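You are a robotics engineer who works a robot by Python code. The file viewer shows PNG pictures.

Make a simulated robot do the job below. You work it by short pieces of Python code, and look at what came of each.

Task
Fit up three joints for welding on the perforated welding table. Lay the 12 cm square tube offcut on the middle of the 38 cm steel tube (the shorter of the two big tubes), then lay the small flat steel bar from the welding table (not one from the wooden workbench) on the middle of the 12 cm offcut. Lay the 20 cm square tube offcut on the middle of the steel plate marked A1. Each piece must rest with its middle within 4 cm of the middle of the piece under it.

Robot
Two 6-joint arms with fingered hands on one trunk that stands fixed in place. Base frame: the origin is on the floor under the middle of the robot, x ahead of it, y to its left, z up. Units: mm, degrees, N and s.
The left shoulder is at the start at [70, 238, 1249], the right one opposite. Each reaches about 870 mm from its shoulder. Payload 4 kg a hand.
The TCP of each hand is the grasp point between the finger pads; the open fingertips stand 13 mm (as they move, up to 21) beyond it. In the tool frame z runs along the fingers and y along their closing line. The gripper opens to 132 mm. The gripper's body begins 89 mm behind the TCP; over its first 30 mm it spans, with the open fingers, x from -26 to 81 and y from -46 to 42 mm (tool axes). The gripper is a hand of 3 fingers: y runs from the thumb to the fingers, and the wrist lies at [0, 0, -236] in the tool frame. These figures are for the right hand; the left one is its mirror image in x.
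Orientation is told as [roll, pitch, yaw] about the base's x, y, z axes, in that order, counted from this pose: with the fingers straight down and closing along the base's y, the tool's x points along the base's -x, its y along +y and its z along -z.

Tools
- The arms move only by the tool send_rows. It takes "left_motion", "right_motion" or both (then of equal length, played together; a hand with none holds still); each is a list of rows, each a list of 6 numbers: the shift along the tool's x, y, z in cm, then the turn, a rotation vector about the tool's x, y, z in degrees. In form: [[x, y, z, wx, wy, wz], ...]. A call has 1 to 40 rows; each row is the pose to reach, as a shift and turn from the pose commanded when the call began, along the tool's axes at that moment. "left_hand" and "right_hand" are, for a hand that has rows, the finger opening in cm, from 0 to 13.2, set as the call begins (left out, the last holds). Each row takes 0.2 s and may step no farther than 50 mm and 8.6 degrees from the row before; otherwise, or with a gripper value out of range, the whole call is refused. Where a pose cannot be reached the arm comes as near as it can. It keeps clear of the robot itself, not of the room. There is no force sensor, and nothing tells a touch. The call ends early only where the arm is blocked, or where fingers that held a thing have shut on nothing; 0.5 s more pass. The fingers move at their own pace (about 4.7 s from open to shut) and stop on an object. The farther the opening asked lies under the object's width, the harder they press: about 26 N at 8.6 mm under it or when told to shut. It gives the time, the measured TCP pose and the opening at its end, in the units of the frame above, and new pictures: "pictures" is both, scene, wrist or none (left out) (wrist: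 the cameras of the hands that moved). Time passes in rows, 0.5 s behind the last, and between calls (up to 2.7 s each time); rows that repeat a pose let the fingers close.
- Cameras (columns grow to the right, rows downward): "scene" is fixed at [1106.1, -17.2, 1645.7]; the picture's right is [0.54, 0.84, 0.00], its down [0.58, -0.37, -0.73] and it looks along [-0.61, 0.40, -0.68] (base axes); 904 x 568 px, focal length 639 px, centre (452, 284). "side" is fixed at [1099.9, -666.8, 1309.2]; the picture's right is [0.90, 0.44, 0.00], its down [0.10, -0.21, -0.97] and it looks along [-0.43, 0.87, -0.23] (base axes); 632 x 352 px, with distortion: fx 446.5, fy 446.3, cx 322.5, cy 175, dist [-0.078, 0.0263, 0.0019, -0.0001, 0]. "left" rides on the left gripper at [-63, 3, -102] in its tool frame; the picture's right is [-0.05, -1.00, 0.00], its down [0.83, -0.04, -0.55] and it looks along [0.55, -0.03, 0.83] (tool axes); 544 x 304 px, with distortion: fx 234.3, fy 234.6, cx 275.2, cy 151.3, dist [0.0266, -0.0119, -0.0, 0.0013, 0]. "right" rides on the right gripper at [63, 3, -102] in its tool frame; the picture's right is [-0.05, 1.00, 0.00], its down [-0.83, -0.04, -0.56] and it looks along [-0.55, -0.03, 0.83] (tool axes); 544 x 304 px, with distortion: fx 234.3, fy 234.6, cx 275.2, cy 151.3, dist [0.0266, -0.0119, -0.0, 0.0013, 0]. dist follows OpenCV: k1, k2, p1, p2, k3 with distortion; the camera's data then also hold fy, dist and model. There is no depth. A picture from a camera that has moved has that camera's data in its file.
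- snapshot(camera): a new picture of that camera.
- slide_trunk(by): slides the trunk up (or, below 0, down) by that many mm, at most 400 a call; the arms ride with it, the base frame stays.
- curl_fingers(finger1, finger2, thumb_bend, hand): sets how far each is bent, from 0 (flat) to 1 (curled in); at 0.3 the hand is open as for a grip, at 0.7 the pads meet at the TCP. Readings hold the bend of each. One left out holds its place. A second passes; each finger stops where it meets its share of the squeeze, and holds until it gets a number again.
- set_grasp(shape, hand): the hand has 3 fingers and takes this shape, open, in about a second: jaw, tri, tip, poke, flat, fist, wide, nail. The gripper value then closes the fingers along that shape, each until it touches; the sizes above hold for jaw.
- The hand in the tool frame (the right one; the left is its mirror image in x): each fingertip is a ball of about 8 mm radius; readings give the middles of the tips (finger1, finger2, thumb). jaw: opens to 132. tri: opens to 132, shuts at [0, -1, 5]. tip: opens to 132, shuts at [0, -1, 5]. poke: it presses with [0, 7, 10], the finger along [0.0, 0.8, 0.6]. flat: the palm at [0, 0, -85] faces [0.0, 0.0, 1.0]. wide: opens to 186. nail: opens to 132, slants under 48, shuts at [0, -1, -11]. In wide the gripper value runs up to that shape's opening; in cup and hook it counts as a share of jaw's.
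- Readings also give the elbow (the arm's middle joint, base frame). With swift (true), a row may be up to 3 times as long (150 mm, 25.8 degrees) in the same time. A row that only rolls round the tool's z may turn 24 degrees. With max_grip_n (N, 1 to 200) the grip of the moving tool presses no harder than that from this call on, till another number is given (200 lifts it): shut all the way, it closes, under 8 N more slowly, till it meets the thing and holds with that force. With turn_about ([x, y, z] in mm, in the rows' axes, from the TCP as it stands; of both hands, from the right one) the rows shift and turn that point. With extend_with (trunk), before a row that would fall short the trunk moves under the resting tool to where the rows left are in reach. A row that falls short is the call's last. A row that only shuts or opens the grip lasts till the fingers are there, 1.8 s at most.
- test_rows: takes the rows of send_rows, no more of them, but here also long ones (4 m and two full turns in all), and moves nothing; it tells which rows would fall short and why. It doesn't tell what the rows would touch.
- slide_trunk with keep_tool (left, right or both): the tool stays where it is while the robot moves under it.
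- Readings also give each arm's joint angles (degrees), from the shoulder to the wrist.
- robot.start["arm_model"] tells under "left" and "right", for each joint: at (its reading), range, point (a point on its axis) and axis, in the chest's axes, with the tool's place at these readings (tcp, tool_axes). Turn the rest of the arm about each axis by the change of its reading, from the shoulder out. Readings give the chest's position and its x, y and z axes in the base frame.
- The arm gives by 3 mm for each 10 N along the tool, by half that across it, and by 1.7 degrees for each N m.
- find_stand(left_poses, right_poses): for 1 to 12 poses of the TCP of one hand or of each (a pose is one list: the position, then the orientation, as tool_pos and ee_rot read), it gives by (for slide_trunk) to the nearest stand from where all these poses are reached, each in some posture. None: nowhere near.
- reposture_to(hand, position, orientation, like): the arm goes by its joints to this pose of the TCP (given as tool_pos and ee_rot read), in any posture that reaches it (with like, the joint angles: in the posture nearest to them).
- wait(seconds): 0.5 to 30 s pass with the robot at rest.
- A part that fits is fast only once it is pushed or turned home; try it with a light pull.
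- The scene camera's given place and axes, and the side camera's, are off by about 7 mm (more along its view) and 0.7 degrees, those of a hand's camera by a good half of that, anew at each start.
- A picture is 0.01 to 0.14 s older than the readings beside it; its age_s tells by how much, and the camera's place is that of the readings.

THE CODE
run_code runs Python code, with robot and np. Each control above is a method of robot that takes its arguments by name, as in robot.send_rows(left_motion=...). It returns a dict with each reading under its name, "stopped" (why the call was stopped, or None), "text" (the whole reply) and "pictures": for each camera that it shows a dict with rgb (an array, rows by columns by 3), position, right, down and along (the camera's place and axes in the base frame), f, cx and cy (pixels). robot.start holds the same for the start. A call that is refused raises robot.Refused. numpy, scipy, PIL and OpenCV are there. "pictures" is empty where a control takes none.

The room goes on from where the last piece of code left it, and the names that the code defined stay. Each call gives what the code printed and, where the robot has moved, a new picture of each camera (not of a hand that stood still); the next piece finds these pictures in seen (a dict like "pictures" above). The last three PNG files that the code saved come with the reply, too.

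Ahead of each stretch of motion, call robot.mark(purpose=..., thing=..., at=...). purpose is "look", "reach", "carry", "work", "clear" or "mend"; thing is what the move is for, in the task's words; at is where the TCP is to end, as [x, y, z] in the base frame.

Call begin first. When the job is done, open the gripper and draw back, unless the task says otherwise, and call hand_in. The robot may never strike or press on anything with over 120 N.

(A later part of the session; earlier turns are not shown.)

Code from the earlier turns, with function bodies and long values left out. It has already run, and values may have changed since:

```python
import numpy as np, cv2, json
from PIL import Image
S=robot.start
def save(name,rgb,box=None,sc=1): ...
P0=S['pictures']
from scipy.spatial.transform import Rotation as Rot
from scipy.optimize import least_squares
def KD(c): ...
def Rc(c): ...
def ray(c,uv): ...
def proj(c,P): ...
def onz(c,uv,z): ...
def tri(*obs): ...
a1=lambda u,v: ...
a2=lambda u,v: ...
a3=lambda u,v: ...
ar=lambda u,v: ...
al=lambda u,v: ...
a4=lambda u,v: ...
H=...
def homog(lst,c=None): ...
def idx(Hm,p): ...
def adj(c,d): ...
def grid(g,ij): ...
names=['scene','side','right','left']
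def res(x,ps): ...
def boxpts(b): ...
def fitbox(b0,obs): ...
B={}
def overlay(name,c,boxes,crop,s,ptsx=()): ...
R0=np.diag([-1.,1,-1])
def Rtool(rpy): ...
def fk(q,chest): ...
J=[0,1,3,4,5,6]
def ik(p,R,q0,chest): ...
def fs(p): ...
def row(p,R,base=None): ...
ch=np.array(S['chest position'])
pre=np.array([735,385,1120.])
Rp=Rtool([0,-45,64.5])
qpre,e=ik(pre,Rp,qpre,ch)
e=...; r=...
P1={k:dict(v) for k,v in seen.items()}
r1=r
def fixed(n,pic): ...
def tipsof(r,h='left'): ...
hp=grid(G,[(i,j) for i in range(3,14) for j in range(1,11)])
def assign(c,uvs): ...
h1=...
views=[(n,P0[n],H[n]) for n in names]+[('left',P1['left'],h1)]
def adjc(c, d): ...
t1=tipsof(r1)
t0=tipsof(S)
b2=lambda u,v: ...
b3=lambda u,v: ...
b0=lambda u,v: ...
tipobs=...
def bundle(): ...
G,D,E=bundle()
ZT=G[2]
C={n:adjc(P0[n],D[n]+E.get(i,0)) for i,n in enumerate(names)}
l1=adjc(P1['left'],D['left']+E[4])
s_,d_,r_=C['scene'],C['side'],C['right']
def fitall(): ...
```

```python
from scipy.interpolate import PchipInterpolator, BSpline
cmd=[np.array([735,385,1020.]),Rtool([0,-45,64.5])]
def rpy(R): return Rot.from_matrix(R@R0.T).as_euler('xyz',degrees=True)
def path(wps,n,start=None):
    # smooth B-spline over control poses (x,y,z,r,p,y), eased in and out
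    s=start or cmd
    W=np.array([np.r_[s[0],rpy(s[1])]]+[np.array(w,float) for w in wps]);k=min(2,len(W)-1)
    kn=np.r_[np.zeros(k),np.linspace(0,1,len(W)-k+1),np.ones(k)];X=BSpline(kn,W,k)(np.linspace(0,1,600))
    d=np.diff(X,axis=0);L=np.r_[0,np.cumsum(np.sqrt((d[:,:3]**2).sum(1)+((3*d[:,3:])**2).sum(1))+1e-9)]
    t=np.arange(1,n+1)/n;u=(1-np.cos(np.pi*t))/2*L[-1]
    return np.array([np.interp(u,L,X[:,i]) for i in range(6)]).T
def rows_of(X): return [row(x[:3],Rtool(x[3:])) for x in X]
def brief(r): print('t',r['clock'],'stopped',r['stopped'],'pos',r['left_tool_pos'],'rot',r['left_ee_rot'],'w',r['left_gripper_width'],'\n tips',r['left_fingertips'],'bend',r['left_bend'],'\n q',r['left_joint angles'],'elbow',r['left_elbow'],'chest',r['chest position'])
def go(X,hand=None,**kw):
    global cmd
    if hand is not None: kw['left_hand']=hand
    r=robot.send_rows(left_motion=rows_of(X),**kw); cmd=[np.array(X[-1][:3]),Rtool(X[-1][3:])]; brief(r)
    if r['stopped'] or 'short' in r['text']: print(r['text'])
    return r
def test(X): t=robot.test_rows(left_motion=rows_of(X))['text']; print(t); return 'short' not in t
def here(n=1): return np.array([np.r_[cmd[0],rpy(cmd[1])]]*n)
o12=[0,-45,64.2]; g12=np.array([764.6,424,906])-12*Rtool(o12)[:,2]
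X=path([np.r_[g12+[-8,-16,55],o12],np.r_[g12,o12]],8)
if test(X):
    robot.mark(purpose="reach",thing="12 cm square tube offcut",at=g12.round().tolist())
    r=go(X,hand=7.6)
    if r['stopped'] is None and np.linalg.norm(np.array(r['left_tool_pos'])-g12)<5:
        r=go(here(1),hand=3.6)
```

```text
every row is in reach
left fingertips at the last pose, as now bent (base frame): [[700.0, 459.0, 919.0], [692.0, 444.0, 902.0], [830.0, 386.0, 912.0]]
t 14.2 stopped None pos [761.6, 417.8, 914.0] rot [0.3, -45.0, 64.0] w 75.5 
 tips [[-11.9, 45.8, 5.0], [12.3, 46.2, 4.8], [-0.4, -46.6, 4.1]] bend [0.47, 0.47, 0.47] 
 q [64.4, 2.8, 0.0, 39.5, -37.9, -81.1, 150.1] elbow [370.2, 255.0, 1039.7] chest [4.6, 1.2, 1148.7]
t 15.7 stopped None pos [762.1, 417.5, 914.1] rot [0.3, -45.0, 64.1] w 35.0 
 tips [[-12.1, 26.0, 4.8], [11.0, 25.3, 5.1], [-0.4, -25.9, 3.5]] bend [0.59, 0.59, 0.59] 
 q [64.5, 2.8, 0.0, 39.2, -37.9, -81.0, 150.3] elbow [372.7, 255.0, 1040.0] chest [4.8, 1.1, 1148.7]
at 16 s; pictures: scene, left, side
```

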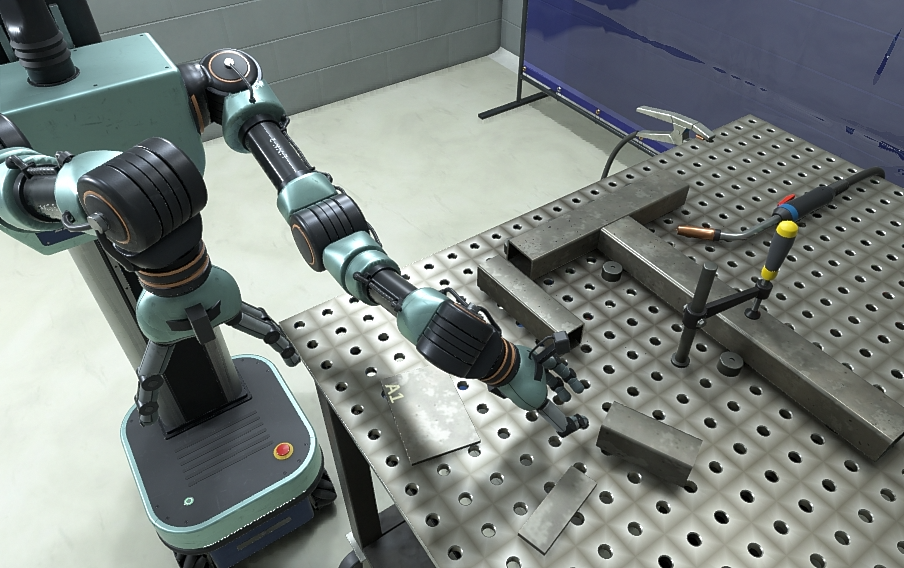

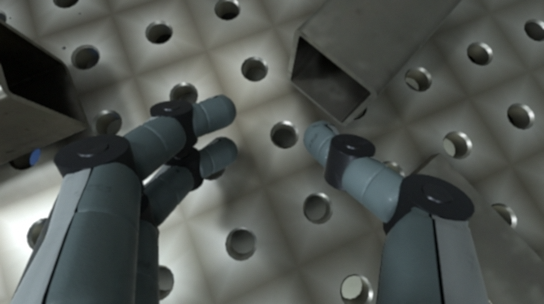

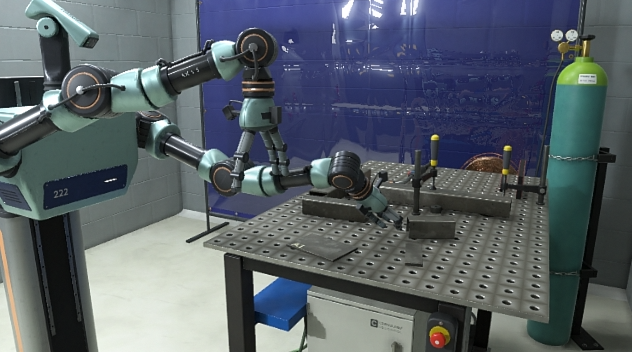

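```python
P2={k:dict(v) for k,v in seen.items()}; r2=r
print(X); print(r['text'])
sn=robot.snapshot(camera='scene'); print(sn.get('clock'), np.abs(sn['pictures']['scene']['rgb'].astype(int)-P2['scene']['rgb'])[380:500,580:720].max())
overlay('s1.png',fixed('scene',sn['pictures']['scene']),[B['t12'],B['t20'],B['bar']],(470,300,730,560),5,tipsof(r))
save('s2.png',P2['side']['rgb'],(340,170,480,280),9)
l2=adjc(P2['left'],D['left'])
overlay('s3.png',l2,[B['t12'],B['bar']],(0,0,544,304),3,list(grid(G,[(i,j) for i in range(5,12) for j in range(3,9)]))+tipsof(r))
```

```text
[[ 736.4  386.2 1016.1   -0.   -45.    64.5]
 [ 740.1  389.6 1004.9   -0.   -45.    64.4]
 [ 745.2  394.7  988.    -0.   -45.    64.3]
 [ 750.5  400.7  967.9   -0.   -45.    64.3]
 [ 755.1  406.7  947.6   -0.   -45.    64.2]
 [ 758.4  411.8  930.2   -0.   -45.    64.2]
 [ 760.3  415.2  918.6   -0.   -45.    64.2]
 [ 760.9  416.4  914.5    0.   -45.    64.2]]
clock: 15.7
left_tool_pos: [762.1, 417.5, 914.1]
left_ee_rot: [0.3, -45.0, 64.1]
left_gripper_width: 35.0
left_shape: jaw
left_bend: [0.59, 0.59, 0.59]
left_fingertips: [[-12.1, 26.0, 4.8], [11.0, 25.3, 5.1], [-0.4, -25.9, 3.5]]
left_joint angles: [64.5, 2.8, 0.0, 39.2, -37.9, -81.0, 150.3]
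left_elbow: [372.7, 255.0, 1040.0]
right_tool_pos: [623.4, 17.9, 1113.2]
right_ee_rot: [-0.1, 0.2, 0.0]
right_gripper_width: 131.7
right_shape: jaw
right_bend: [0.3, 0.3, 0.3]
right_fingertips: [[12.5, 73.9, 5.4], [-11.9, 74.0, 4.6], [0.3, -75.0, 4.0]]
right_joint angles: [108.9, -23.6, 0.0, 2.5, 7.9, -109.7, -64.8]
right_elbow: [339.3, -107.5, 1273.1]
left joints allow a turn about the tool's z of: [320.0, -20.0]
trunk travel left (down, up): [-595.0, 345.0]
chest position: [4.8, 1.1, 1148.7]
chest axes: [[1.0, 0.0, -0.0039], [0.0, 1.0, -0.0008], [0.0039, 0.0008, 1.0]]
None 5
at 16 s; pictures: s1.png, s2.png, s3.png
```

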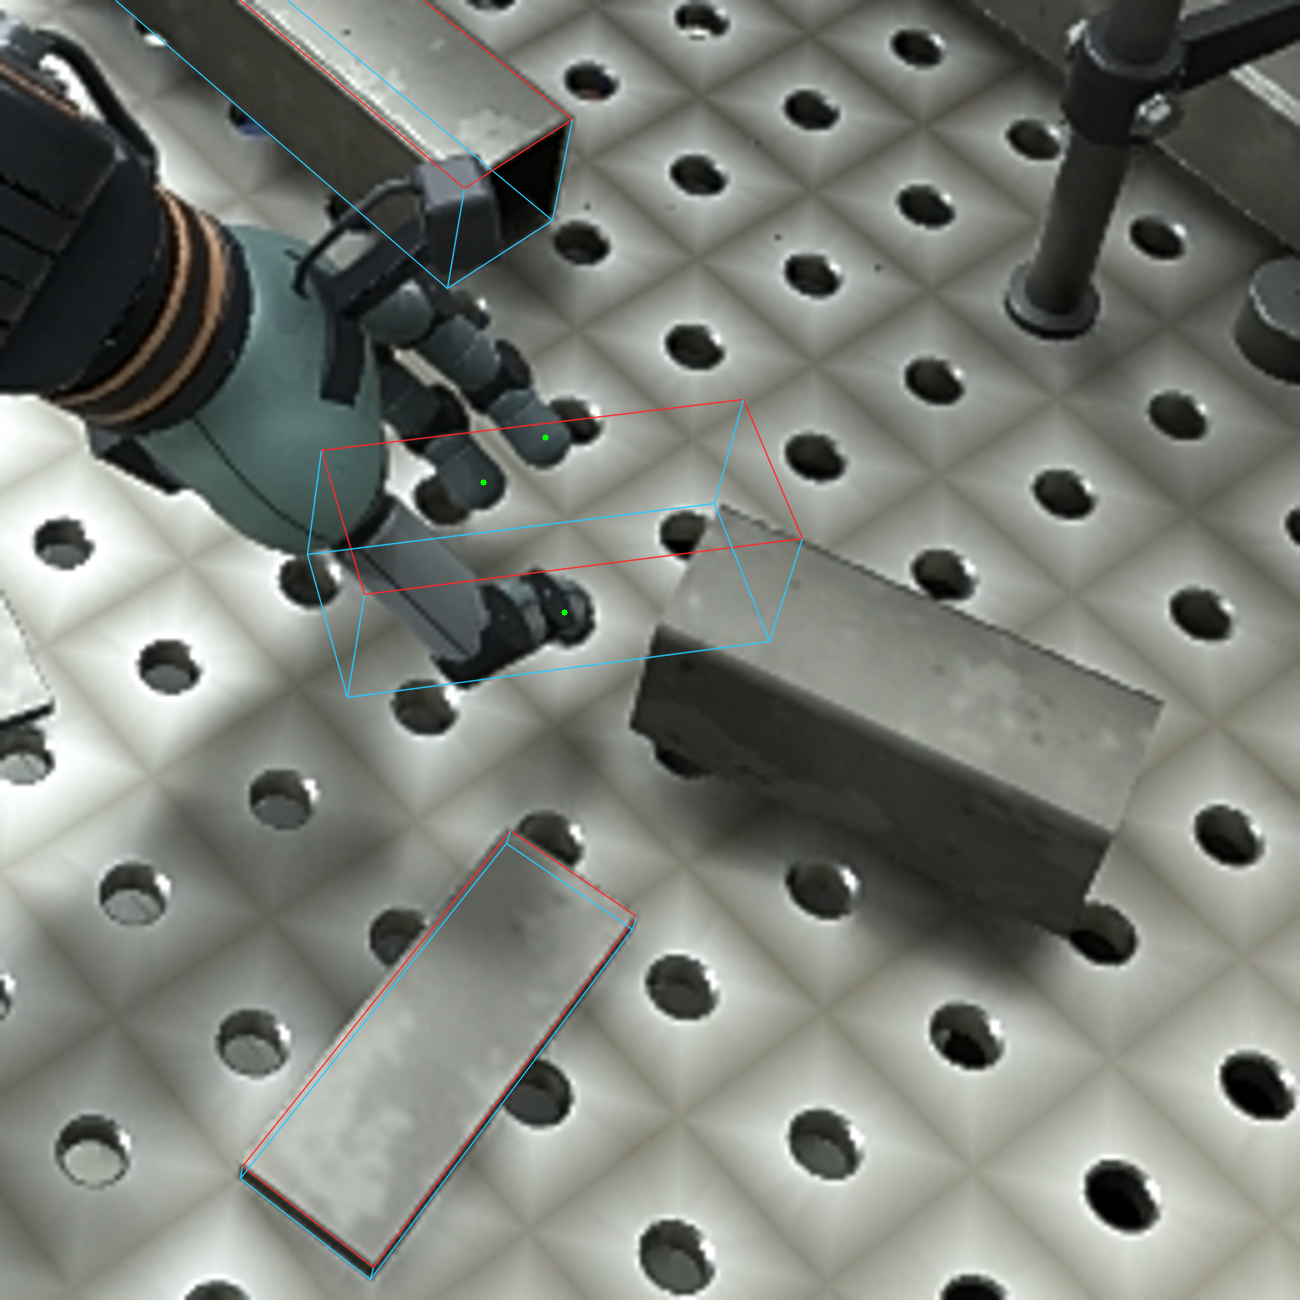

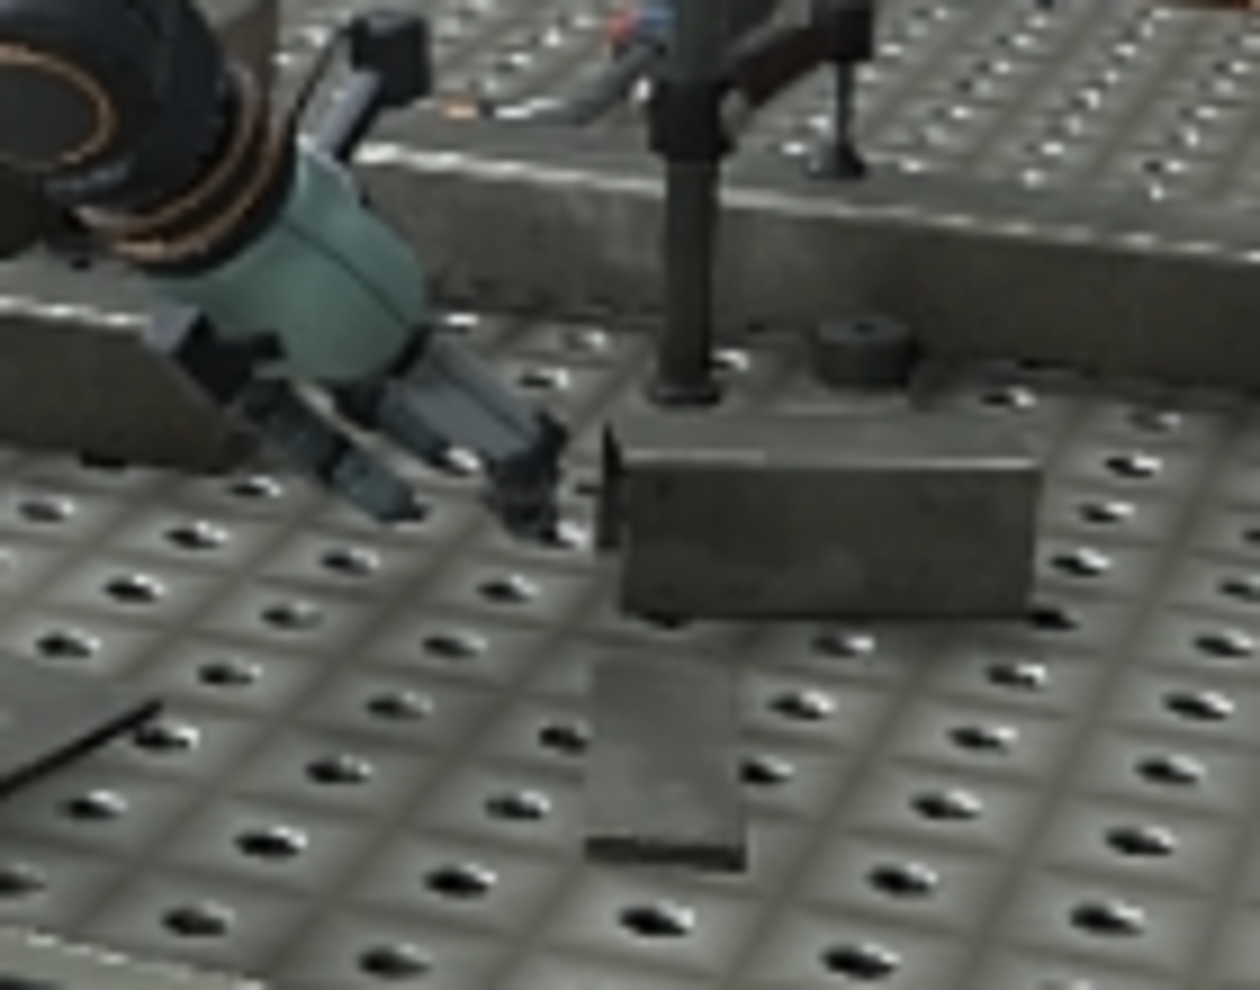

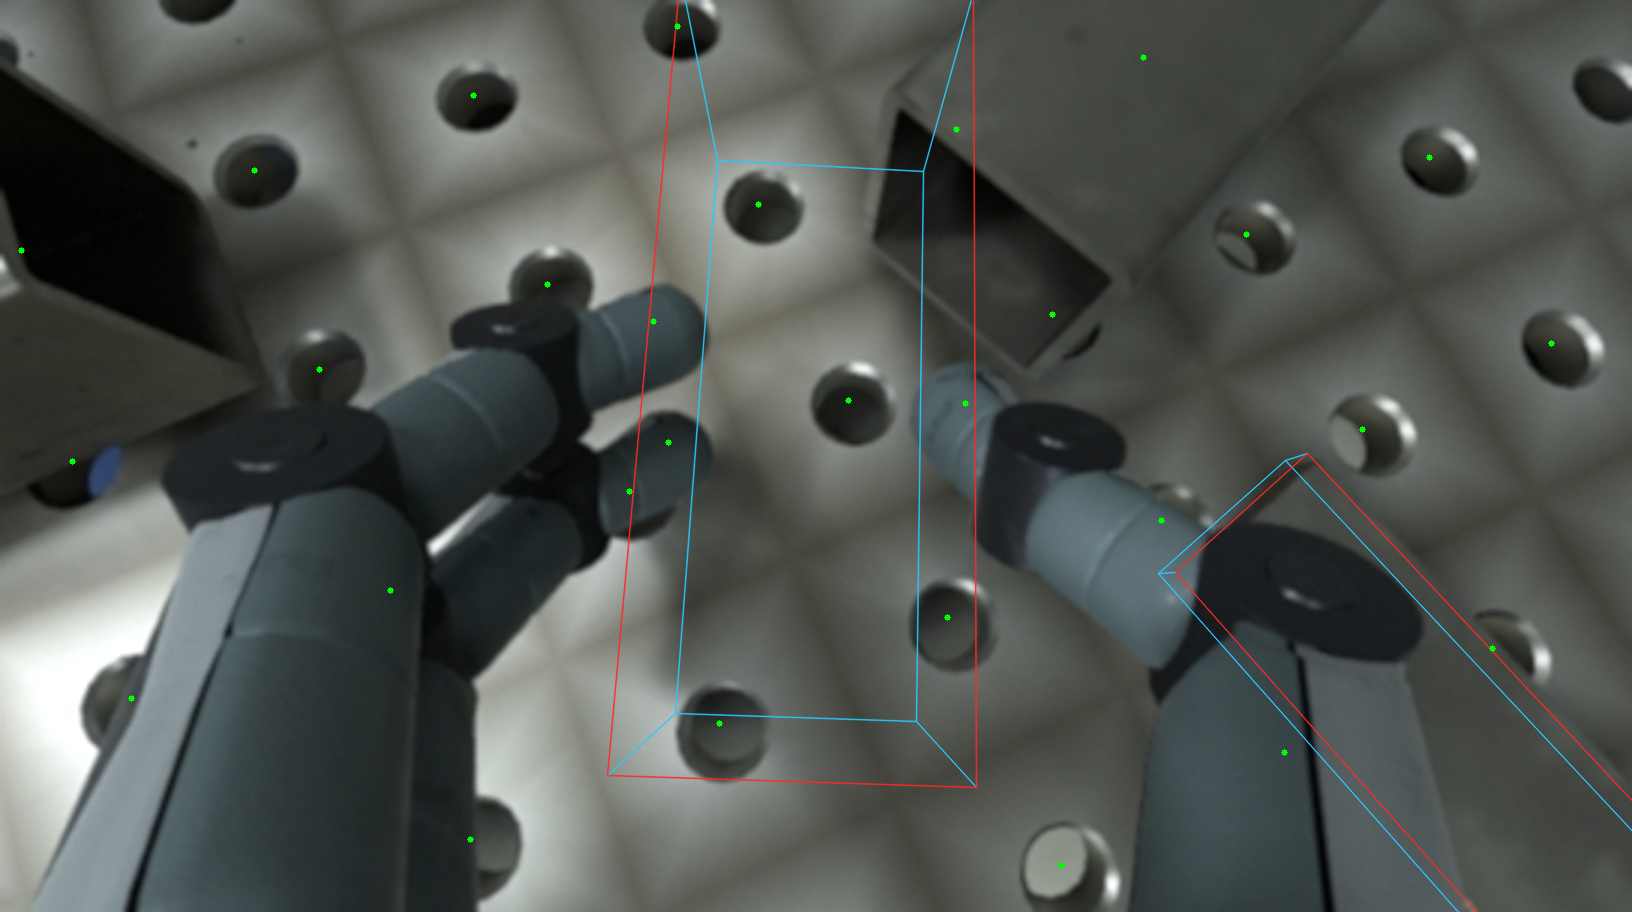

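```python
c1=lambda u,v:(470+u/5-.5,300+v/5-.5); c2=lambda u,v:(340+u/9-.5,170+v/9-.5)
B['t12']=fitbox([860,467,22,120,48,48],[(s_,c1(719,504),(-1,1,1)),(s_,c1(654,631),(-1,-1,1)),(s_,c1(1112,840),(1,-1,1)),(s_,c1(1165,702),(1,1,1)),(s_,c1(629,728),(-1,-1,0)),(s_,c1(1072,938),(1,-1,0)),(d_,c2(622,460),(-1,-1,1)),(d_,c2(1042,466),(1,-1,1)),(d_,c2(620,612),(-1,-1,0)),(d_,c2(1034,620),(1,-1,0)),(l2,al(890,90),(-1,1,1)),(l2,al(1132,284),(-1,-1,1)),(l2,al(1028,378),(-1,-1,0)),(l2,al(864,245),(-1,1,0))])
b=B['t12'];u=np.array([np.cos(np.radians(b[2])),np.sin(np.radians(b[2])),0])
for tilt in(52,54,56):
    o12=[0,-tilt,b[2]]; g12=np.array([b[0],b[1],905])-4*u-5*Rtool(o12)[:,2]
    w=g12-236*Rtool(o12)[:,2]; print(tilt,g12,np.linalg.norm(w-[71.7,236.8,1149.7]))
    X=path([[755,415,960,0,-48,52],np.r_[g12-50*u+[0,0,55],0,-tilt,b[2]],np.r_[g12,o12]],14); test(X)
print(X)
```

```text
[856.6 460.8  25.4 120.8  47.3  49.3] rms 0.69
52 [849.4 457.4 908.1] 633.1827838221956
every row is in reach
left fingertips at the last pose, as now bent (base frame): [[849.0, 485.0, 914.0], [836.0, 478.0, 896.0], [863.0, 435.0, 906.0]]
54 [849.3 457.4 907.9] 629.3633548724504
every row is in reach
left fingertips at the last pose, as now bent (base frame): [[849.0, 485.0, 915.0], [836.0, 479.0, 895.0], [863.0, 435.0, 906.0]]
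56 [849.2 457.3 907.8] 625.8921911804133
every row is in reach
left fingertips at the last pose, as now bent (base frame): [[848.0, 485.0, 915.0], [836.0, 479.0, 895.0], [863.0, 435.0, 906.0]]
[[760.7 416.3 916.5   0.  -45.1  63.7]
 [760.1 416.2 922.3   0.  -45.5  62. ]
 [759.8 416.3 931.2   0.  -46.3  59.2]
 [760.7 416.9 941.8   0.  -47.3  55.2]
 [764.1 418.7 952.1   0.  -48.8  49.9]
 [771.4 421.9 959.3   0.  -50.5  43.7]
 [782.2 426.5 961.4   0.  -52.4  37.4]
 [796.1 432.6 957.2   0.  -54.   32. ]
 [810.9 439.4 947.4   0.  -55.1  28.5]
 [824.3 445.5 935.5   0.  -55.6  26.6]
 [835.  450.6 924.3   0.  -55.9  25.8]
 [842.9 454.3 915.4   0.  -56.   25.5]
 [847.6 456.6 909.7   0.  -56.   25.5]
 [849.2 457.3 907.8   0.  -56.   25.4]]
at 16 s; pictures: scene, side
```

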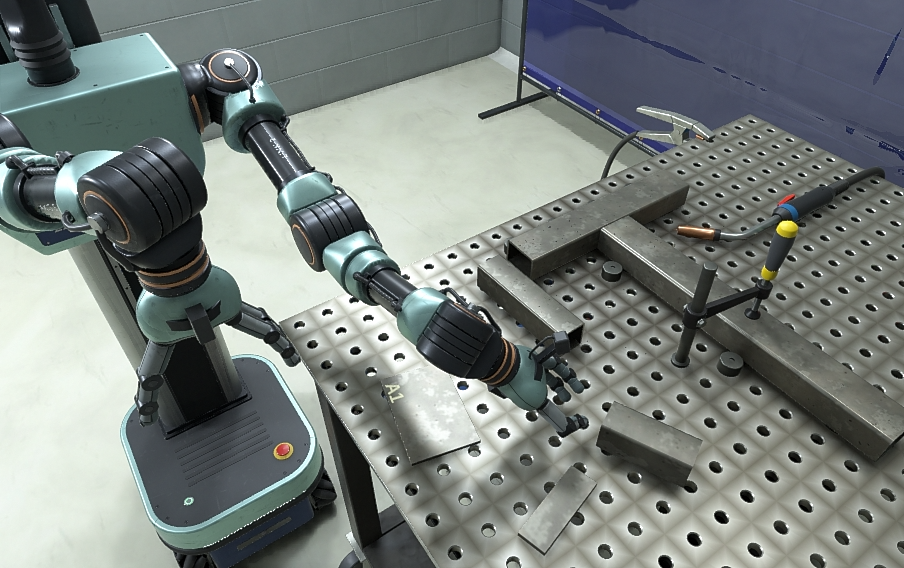

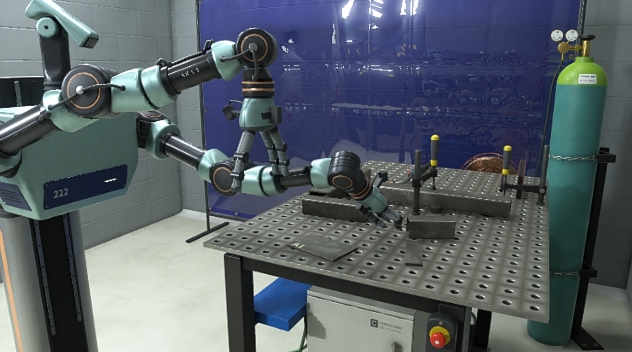

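```python
tilt=54;o12=[0,-tilt,b[2]]; g12=np.array([b[0],b[1],906])-3*u-5*Rtool(o12)[:,2]
X=path([[755,415,960,0,-48,52],np.r_[g12-50*u+[0,0,55],0,-tilt,b[2]],np.r_[g12,o12]],14)
robot.mark(purpose="mend",thing="12 cm square tube offcut",at=g12.round().tolist())
r=go(X,hand=8.0)
```

```text
t 19.3 stopped None pos [850.7, 459.4, 908.1] rot [0.2, -53.9, 25.5] w 80.3 
 tips [[-12.4, 47.7, 6.0], [12.1, 48.2, 5.8], [0.3, -49.2, 3.4]] bend [0.46, 0.46, 0.46] 
 q [64.5, 13.1, 0.0, 32.0, -11.0, -45.0, 110.5] elbow [368.0, 309.5, 1042.5] chest [4.8, 1.4, 1148.7]
at 19 s; pictures: scene, left, side
```

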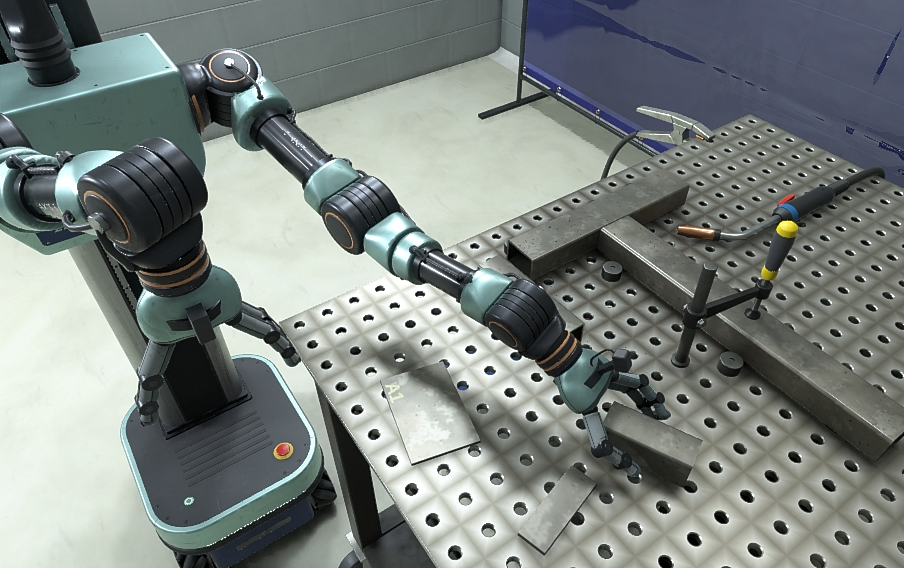

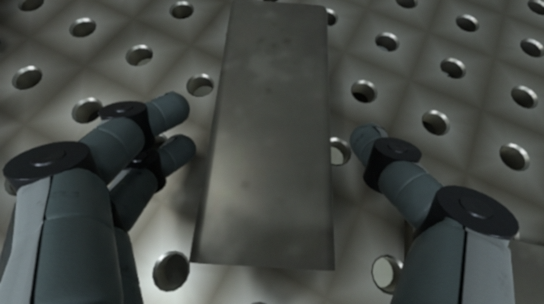

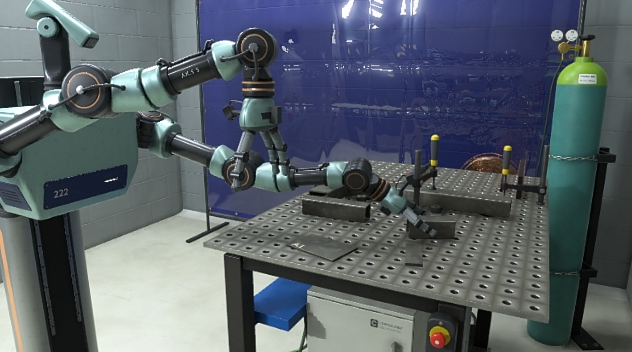

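```python
P3={k:dict(v) for k,v in seen.items()}; r3=r
r=go(here(1),hand=0,max_grip_n=7)
```

```text
t 21.5 stopped None pos [850.3, 459.6, 907.7] rot [0.2, -53.9, 25.5] w 45.8 
 tips [[-12.0, 31.2, 4.4], [12.1, 31.0, 5.5], [-0.2, -32.3, 3.9]] bend [0.56, 0.56, 0.56] 
 q [64.2, 13.2, 0.0, 32.6, -10.9, -45.3, 110.4] elbow [364.9, 310.6, 1041.4] chest [6.1, 1.9, 1150.4]
at 22 s; pictures: scene, left, side
```

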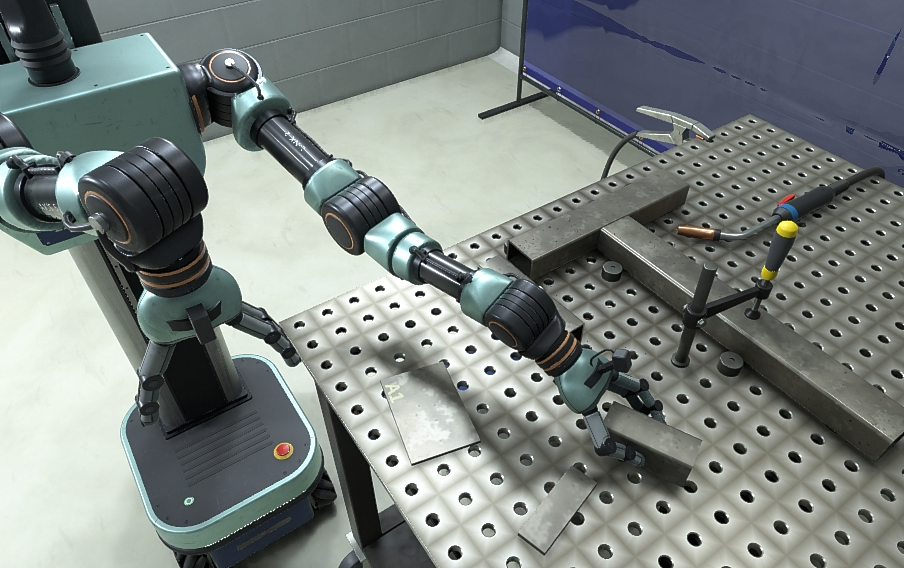

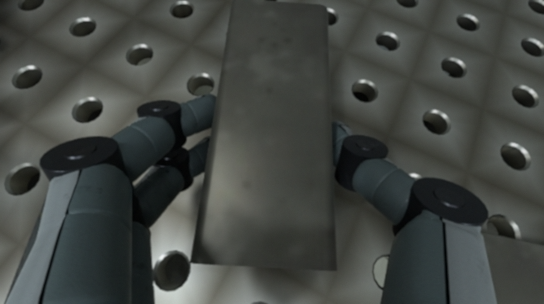

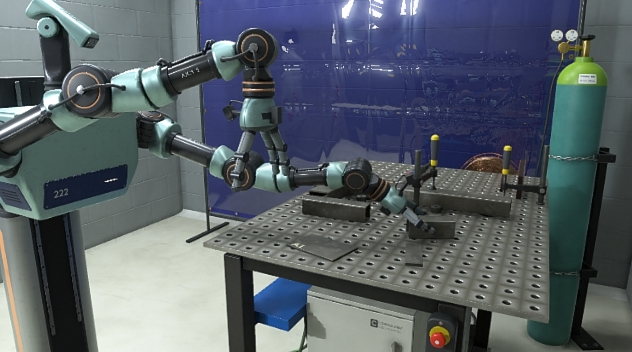

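```python
P4={k:dict(v) for k,v in seen.items()}; r4=r
def sim(X,r,every=1):
    q=np.array(r['left_joint angles']);ch=np.array(r['chest position'])+[3,0,-3]
    for i,x in enumerate(X):
        q,e=ik(x[:3],Rtool(x[3:]),q,ch);P=fk(q,ch)[2]
        if i%every==0 or i==len(X)-1: print(x.round(),q[J].round(),round(e,1),'elb',P[3].round(),'wr',P[5].round(),'post',np.linalg.norm(x[:2]-[773,614]).round())
X=np.r_[here(2),path([np.r_[g12+[-3,-1,45],o12],[800,448,975,0,-54,29]],9)]
robot.mark(purpose="carry",thing="12 cm square tube offcut",at=[475,735,958])
r=go(X,hand=0,max_grip_n=20)
X=path([[670,430,1000,0,-54,42],[520,600,1005,0,-54,76],[475,734,995,0,-54,90]],20)
sim(X,r,2);test(X)
```

```text
t 24.5 stopped None pos [797.8, 448.7, 974.7] rot [0.0, -53.6, 28.8] w 44.4 
 tips [[-12.0, 29.6, 5.1], [12.3, 29.7, 5.0], [-0.1, -30.9, 4.6]] bend [0.57, 0.57, 0.56] 
 q [54.2, 14.0, 0.0, 64.2, -9.5, -68.2, 110.5] elbow [341.9, 316.9, 993.3] chest [5.0, 1.9, 1149.9]
[797. 448. 976.   0. -54.  29.] [ 53.  14.  65. -10. -68. 111.] 0.0 elb [343. 316. 987.] wr [ 630.  354. 1115.] post 168.0
[774. 445. 980.   0. -54.  32.] [ 50.  14.  73. -12. -74. 113.] 0.0 elb [332. 316. 971.] wr [ 611.  345. 1119.] post 169.0
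[730. 446. 988.   0. -54.  37.] [ 45.  14.  84. -15. -82. 117.] 0.0 elb [315. 317. 949.] wr [ 577.  332. 1126.] post 173.0
[672. 460. 996.   0. -54.  45.] [ 40.  16.  96. -19. -92. 121.] 0.0 elb [294. 327. 930.] wr [ 536.  325. 1135.] post 184.0
[ 613.  497. 1002.    0.  -54.   55.] [  36.   22.  103.  -20. -101.  127.] 0.0 elb [273. 357. 924.] wr [ 504.  340. 1141.] post 198.0
[ 565.  552. 1003.    0.  -54.   66.] [  33.   31.  105.  -17. -107.  136.] 0.0 elb [249. 405. 935.] wr [ 487.  378. 1142.] post 217.0
[ 527.  612. 1002.    0.  -54.   75.] [  30.   42.  102.  -10. -109.  145.] 0.0 elb [221. 452. 958.] wr [ 479.  427. 1141.] post 246.0
[501. 667. 999.   0. -54.  82.] [  29.   50.   97.   -5. -108.  152.] 0.0 elb [200. 484. 982.] wr [ 475.  478. 1138.] post 278.0
[484. 709. 997.   0. -54.  87.] [  28.   54.   91.   -2. -105.  155.] 0.0 elb [190. 498. 998.] wr [ 475.  518. 1136.] post 304.0
[476. 731. 995.   0. -54.  90.] [  29.   56.   87.   -1. -104.  156.] 0.0 elb [ 188.  503. 1005.] wr [ 475.  540. 1134.] post 319.0
[475. 734. 995.   0. -54.  90.] [  29.   56.   87.   -1. -103.  156.] 0.0 elb [ 188.  504. 1006.] wr [ 475.  543. 1134.] post 321.0
every row is in reach
left fingertips at the last pose, as now bent (base frame): [[445.0, 745.0, 1002.0], [445.0, 731.0, 982.0], [506.0, 737.0, 992.0]]
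at 25 s; pictures: scene, left, side
```

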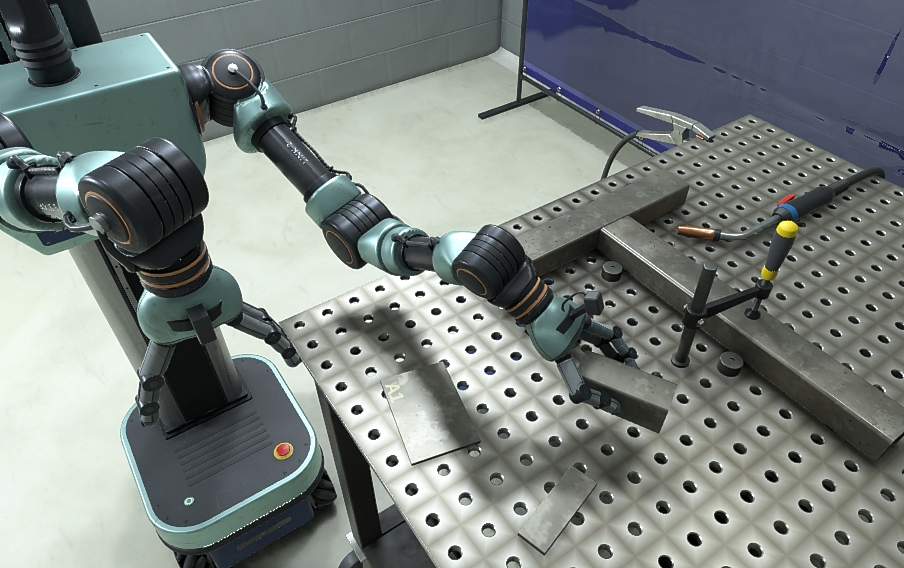

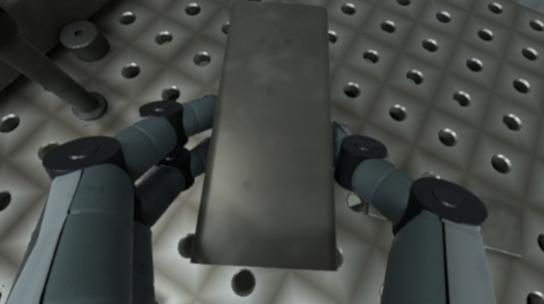

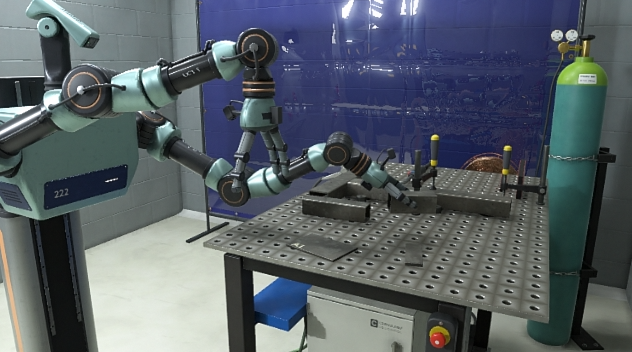

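```python
P5={k:dict(v) for k,v in seen.items()}; r5=r
def clear(X,r,body):
    q=np.array(r['left_joint angles']);ch=np.array(r['chest position'])+[3,0,-3];ce=cp=1e9;em=0;Q=[]
    for x in X:
        R=Rtool(x[3:]);q,e=ik(x[:3],R,q,ch);P=fk(q,ch)[2];em=max(em,e);Q.append(q[J])
        for A,Bb in((P[1],P[3]),(P[3],P[5])):
            for t in np.linspace(0,1,15):
                p=A+(Bb-A)*t; ce=min(ce,np.hypot(max(349-p[0],0),max(p[2]-880,0)))
        for v in body: cp=min(cp,np.linalg.norm((x[:3]+R@v)[:2]-[773,614]))
    print('arm axis to table',round(ce),'to post',round(cp),'ik err',round(em,1),'qmin',np.min(Q,0).round(),'qmax',np.max(Q,0).round())
Rg=Rtool(r4['left_ee_rot']);pg=np.array(r4['left_tool_pos'])
body=[Rg.T@(p-pg) for p in boxpts(B['t12']).values()]+[np.array([0,-75,-35]),np.array([-80,0,-100])]
for w in ([[690,450,1005,0,-54,55],[570,640,1010,0,-54,78]],[[700,460,1005,0,-54,60],[590,640,1010,0,-54,82]],[[700,470,1010,0,-54,66],[590,630,1015,0,-54,86]]):
    X=path(w+[[475,734,995,0,-54,90]],20);clear(X,r,body)
```

```text
arm axis to table 79 to post 86 ik err 0.0 qmin [  29.   12.   65.  -29. -104.  111.] qmax [ 54.  56.  89.  -1. -68. 156.]
arm axis to table 89 to post 73 ik err 0.0 qmin [  29.   12.   65.  -33. -104.  112.] qmax [ 54.  56.  87.  -1. -68. 156.]
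arm axis to table 99 to post 70 ik err 0.0 qmin [  29.   11.   64.  -38. -104.  112.] qmax [ 54.  56.  87.  -1. -68. 156.]
at 25 s; pictures: none, as the robot has not moved
```

```python
X=path([[700,470,1010,0,-54,66],[590,630,1015,0,-54,86],[476,734,985,0,-54,90]],22);clear(X,r,body)
if test(X):
    r=go(X,pictures='both')
    P6={k:dict(v) for k,v in r['pictures'].items()}; r6=r
    l6=adjc(P6['left'],D['left'])
    overlay('s1.png',l6,[B['T']],(0,0,544,304),3,list(grid(G,[(i,j) for i in range(0,7) for j in range(7,18)])))
```

```text
arm axis to table 99 to post 69 ik err 0.0 qmin [  28.   11.   64.  -38. -104.  112.] qmax [ 54.  56.  86.  -2. -68. 157.]
every row is in reach
left fingertips at the last pose, as now bent (base frame): [[446.0, 745.0, 992.0], [446.0, 731.0, 972.0], [507.0, 737.0, 983.0]]
t 29.3 stopped None pos [476.5, 734.8, 985.5] rot [0.2, -53.7, 89.8] w 44.4 
 tips [[-12.0, 29.6, 5.1], [12.3, 29.7, 5.0], [-0.1, -30.9, 4.6]] bend [0.57, 0.57, 0.56] 
 q [28.8, 55.0, 0.0, 86.4, -2.3, -102.8, 156.3] elbow [184.0, 500.7, 1005.4] chest [3.4, 2.5, 1148.7]
at 29 s; pictures: scene, left, side, s1.png
```

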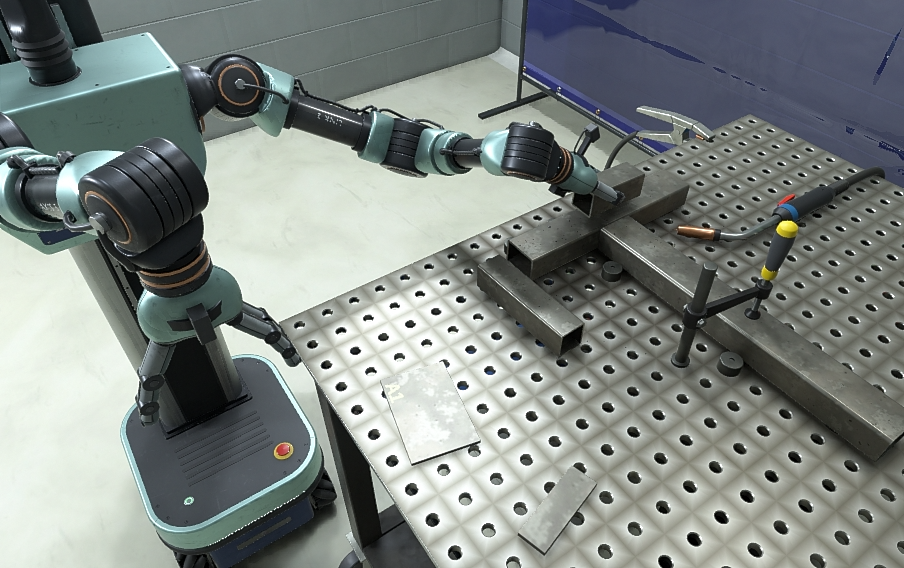

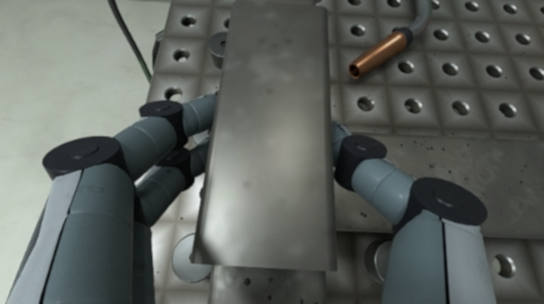

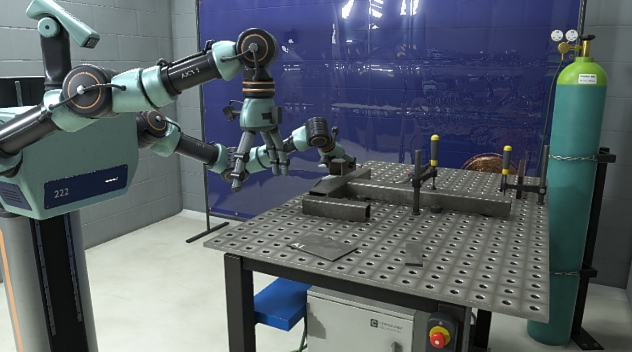

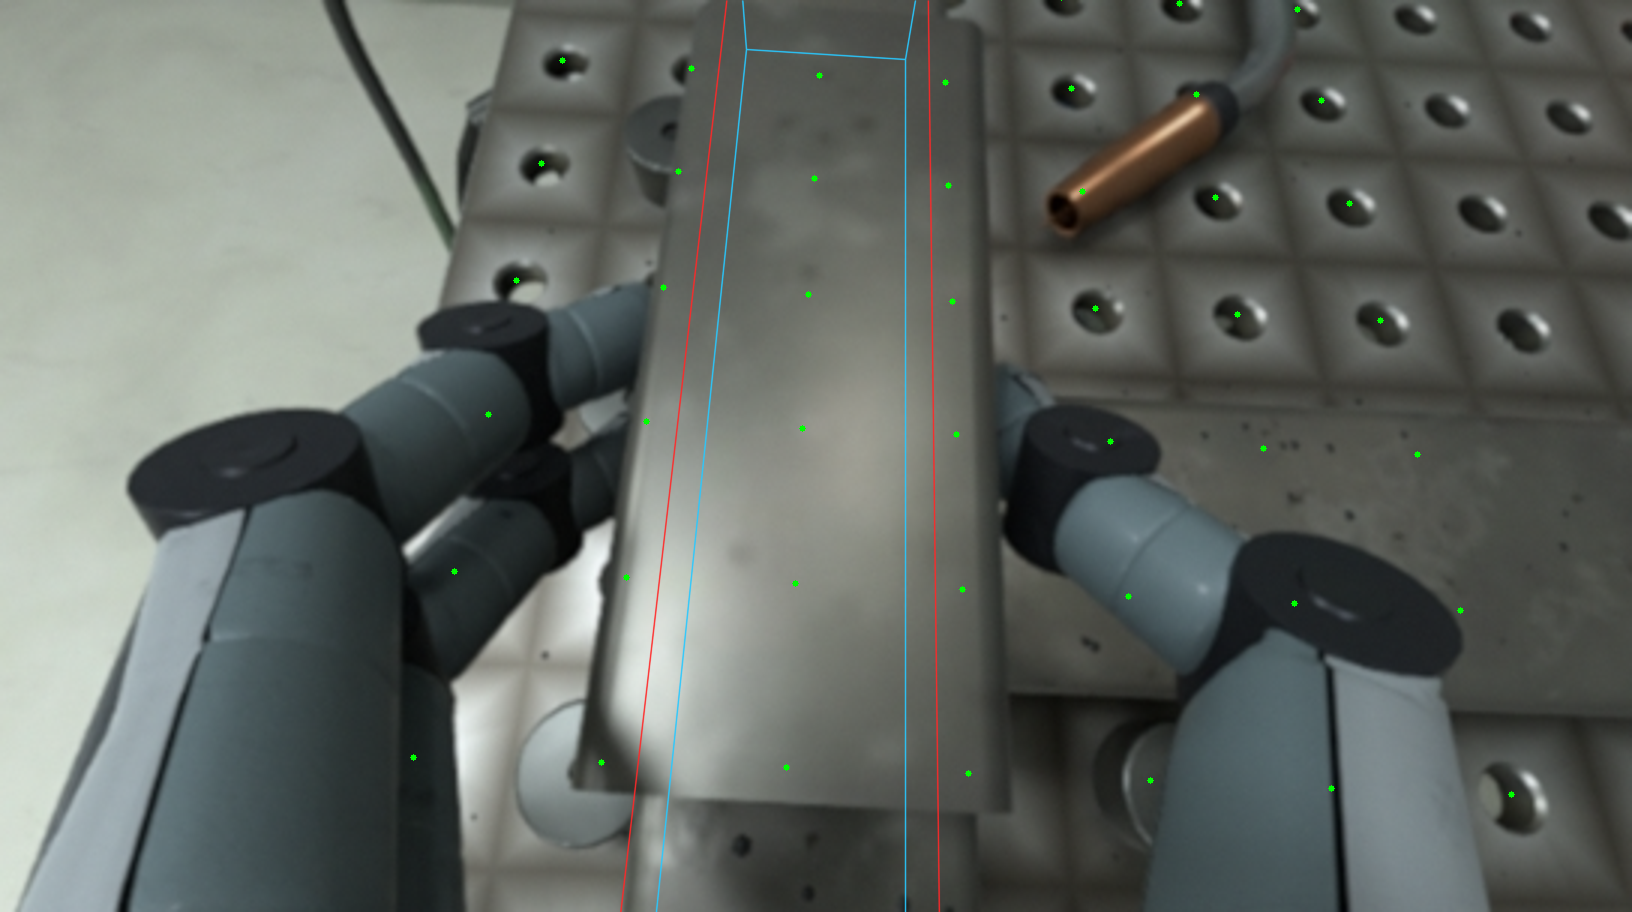

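```python
for z in (928,932,936):
    print(z,'edges',onz(l6,al(632,850),z-4),onz(l6,al(977,850),z-4),'long tube',onz(l6,al(1500,413),z-4),onz(l6,al(1560,713),z-4))
    print('  scene',onz(s_,a2(234,402),z),onz(s_,a2(329,478),z),onz(s_,a2(957,183),z),onz(s_,a2(851,120),z))
overlay('s1.png',C['scene'],[B['T']],(495,225,555,295),16)
overlay('s2.png',C['scene'],[B['T']],(640,160,700,220),16)
overlay('s3.png',fixed('side',P6['side']),[B['T']],(295,140,385,210),14)
```

```text
928 edges [444.  661.4 924. ] [515.4 663.2 924. ] long tube [658.  769.2 924. ] [649.3 694.7 924. ]
  scene [441.4 548.5 928. ] [503.8 550.8 928. ] [508.1 936.  928. ] [441.7 935.1 928. ]
932 edges [444.8 662.  928. ] [514.5 663.8 928. ] long tube [653.6 767.2 928. ] [645.2 694.6 928. ]
  scene [445.1 545.4 932. ] [507.1 547.7 932. ] [511.4 930.7 932. ] [445.4 929.8 932. ]
936 edges [445.6 662.7 932. ] [513.6 664.4 932. ] long tube [649.2 765.3 932. ] [641.  694.4 932. ]
  scene [448.8 542.3 936. ] [510.5 544.5 936. ] [514.7 925.4 936. ] [449.  924.5 936. ]
Traceback (most recent call last):
  File "code21", line 7, in <module>
    overlay('s3.png',fixed('side',P6['side']),[B['T']],(295,140,385,210),14)
                                  ~~^^^^^^^^
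KeyError: 'side'
at 29 s; pictures: s1.png, s2.png
```

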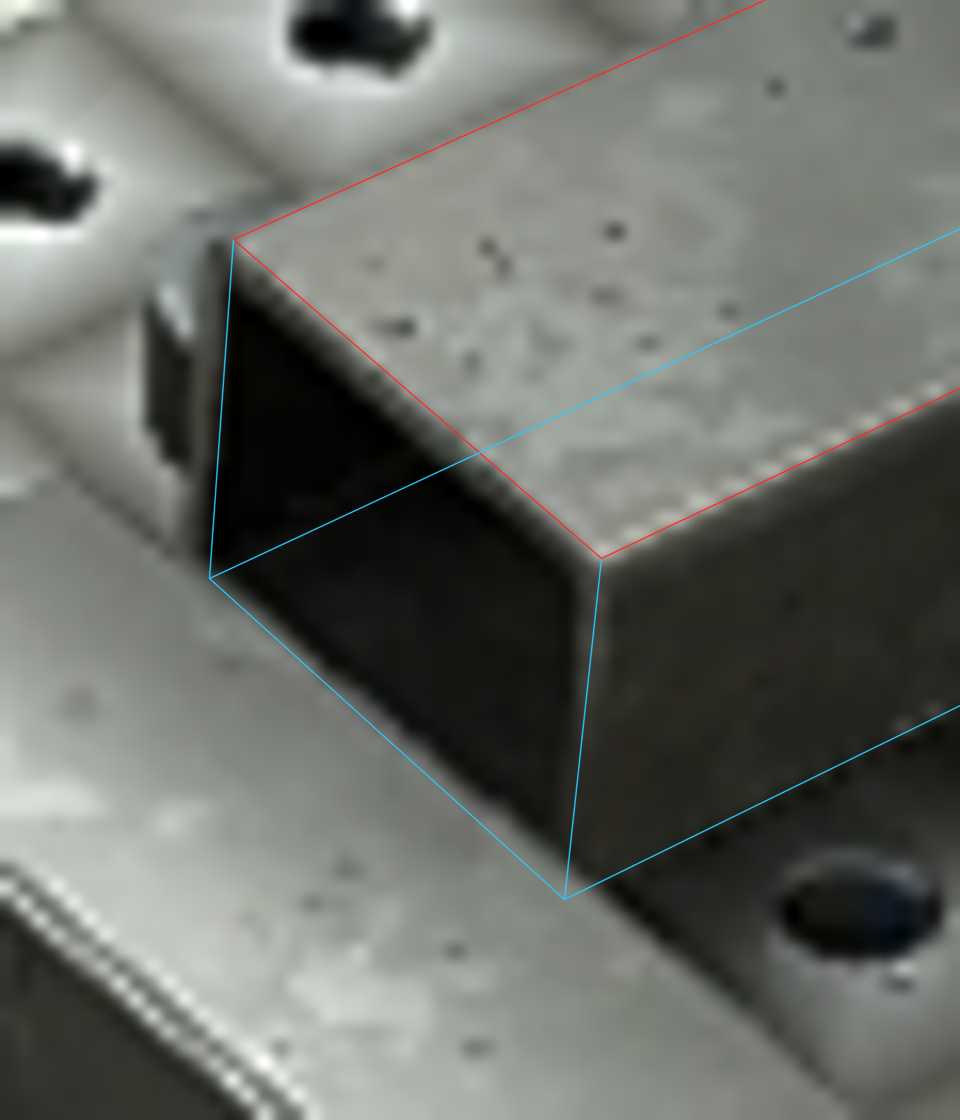

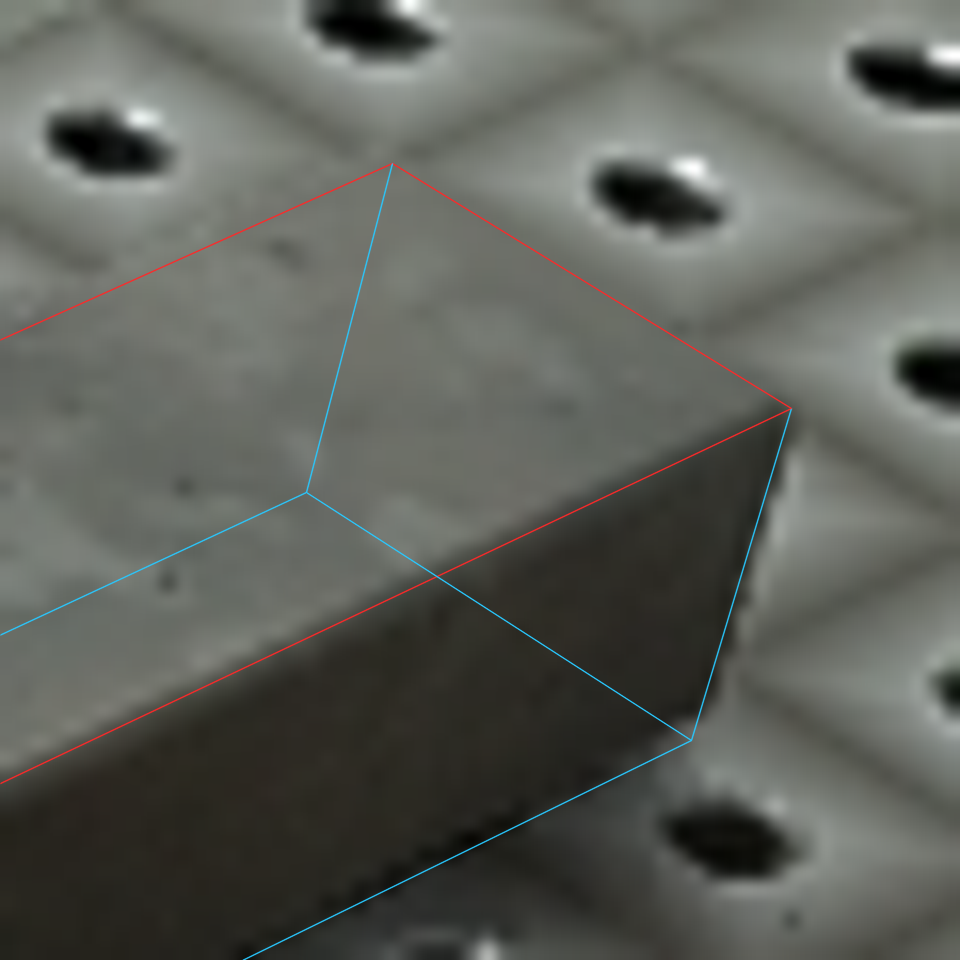

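```python
def rect(c,x0,x1,y0,y1,z,s=4):
    xs=np.arange(x0,x1,1/s);ys=np.arange(y1,y0,-1/s);XX,YY=np.meshgrid(xs,ys)
    uv=proj(c,np.c_[XX.ravel(),YY.ravel(),np.full(XX.size,z)]).astype(np.float32)
    return cv2.remap(c['rgb'].astype(np.uint8),uv[:,0].reshape(XX.shape),uv[:,1].reshape(XX.shape),cv2.INTER_CUBIC)
h6=assign(l6,[al(*p) for p in [(566,63),(545,166),(520,283),(1074,91),(1098,311),(1240,317),(1383,324),(1524,330),(1218,201),(1351,207),(1483,214),(1323,104),(1447,111),(1569,118),(1416,18),(1530,26),(1513,797)]])
def refine(c,h):
    f=lambda d:np.r_[((proj(adjc(c,d),grid(G,[q for _,q in h]))-np.array([p for p,_ in h]))/.4).ravel(),d[:3]/1.5,d[3:]/.3]
    o=least_squares(f,np.zeros(6));print('cam corr',o.x,o.cost);return adjc(c,o.x)
l6r=refine(l6,h6)
ims=[np.clip((rect(c,430,700,620,790,931,5).astype(float)-25)*2.2,0,255).astype(np.uint8) for c in(C['scene'],l6r)]
Image.fromarray(np.vstack(ims)).save('s1.png')
sdn=robot.snapshot(camera='side')['pictures']['side']
R6=Rtool(r6['left_ee_rot']);cen_t=Rg.T@(np.r_[B['t12'][:2],ZT]-pg);cb=np.array(r6['left_tool_pos'])+R6@cen_t;print('offcut bottom centre',cb)
overlay('s3.png',fixed('side',sdn),[[478,737,90,380,70,51],[cb[0],cb[1],90,120,47,47,cb[2]]],(295,140,385,210),14)
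```

```text
cam corr [-1.6 -1.  -0.3  0.   0.1 -0. ] 3.047295229500973
offcut bottom centre [478.1 740.9 957.4]
at 29 s; pictures: s1.png, s3.png
```

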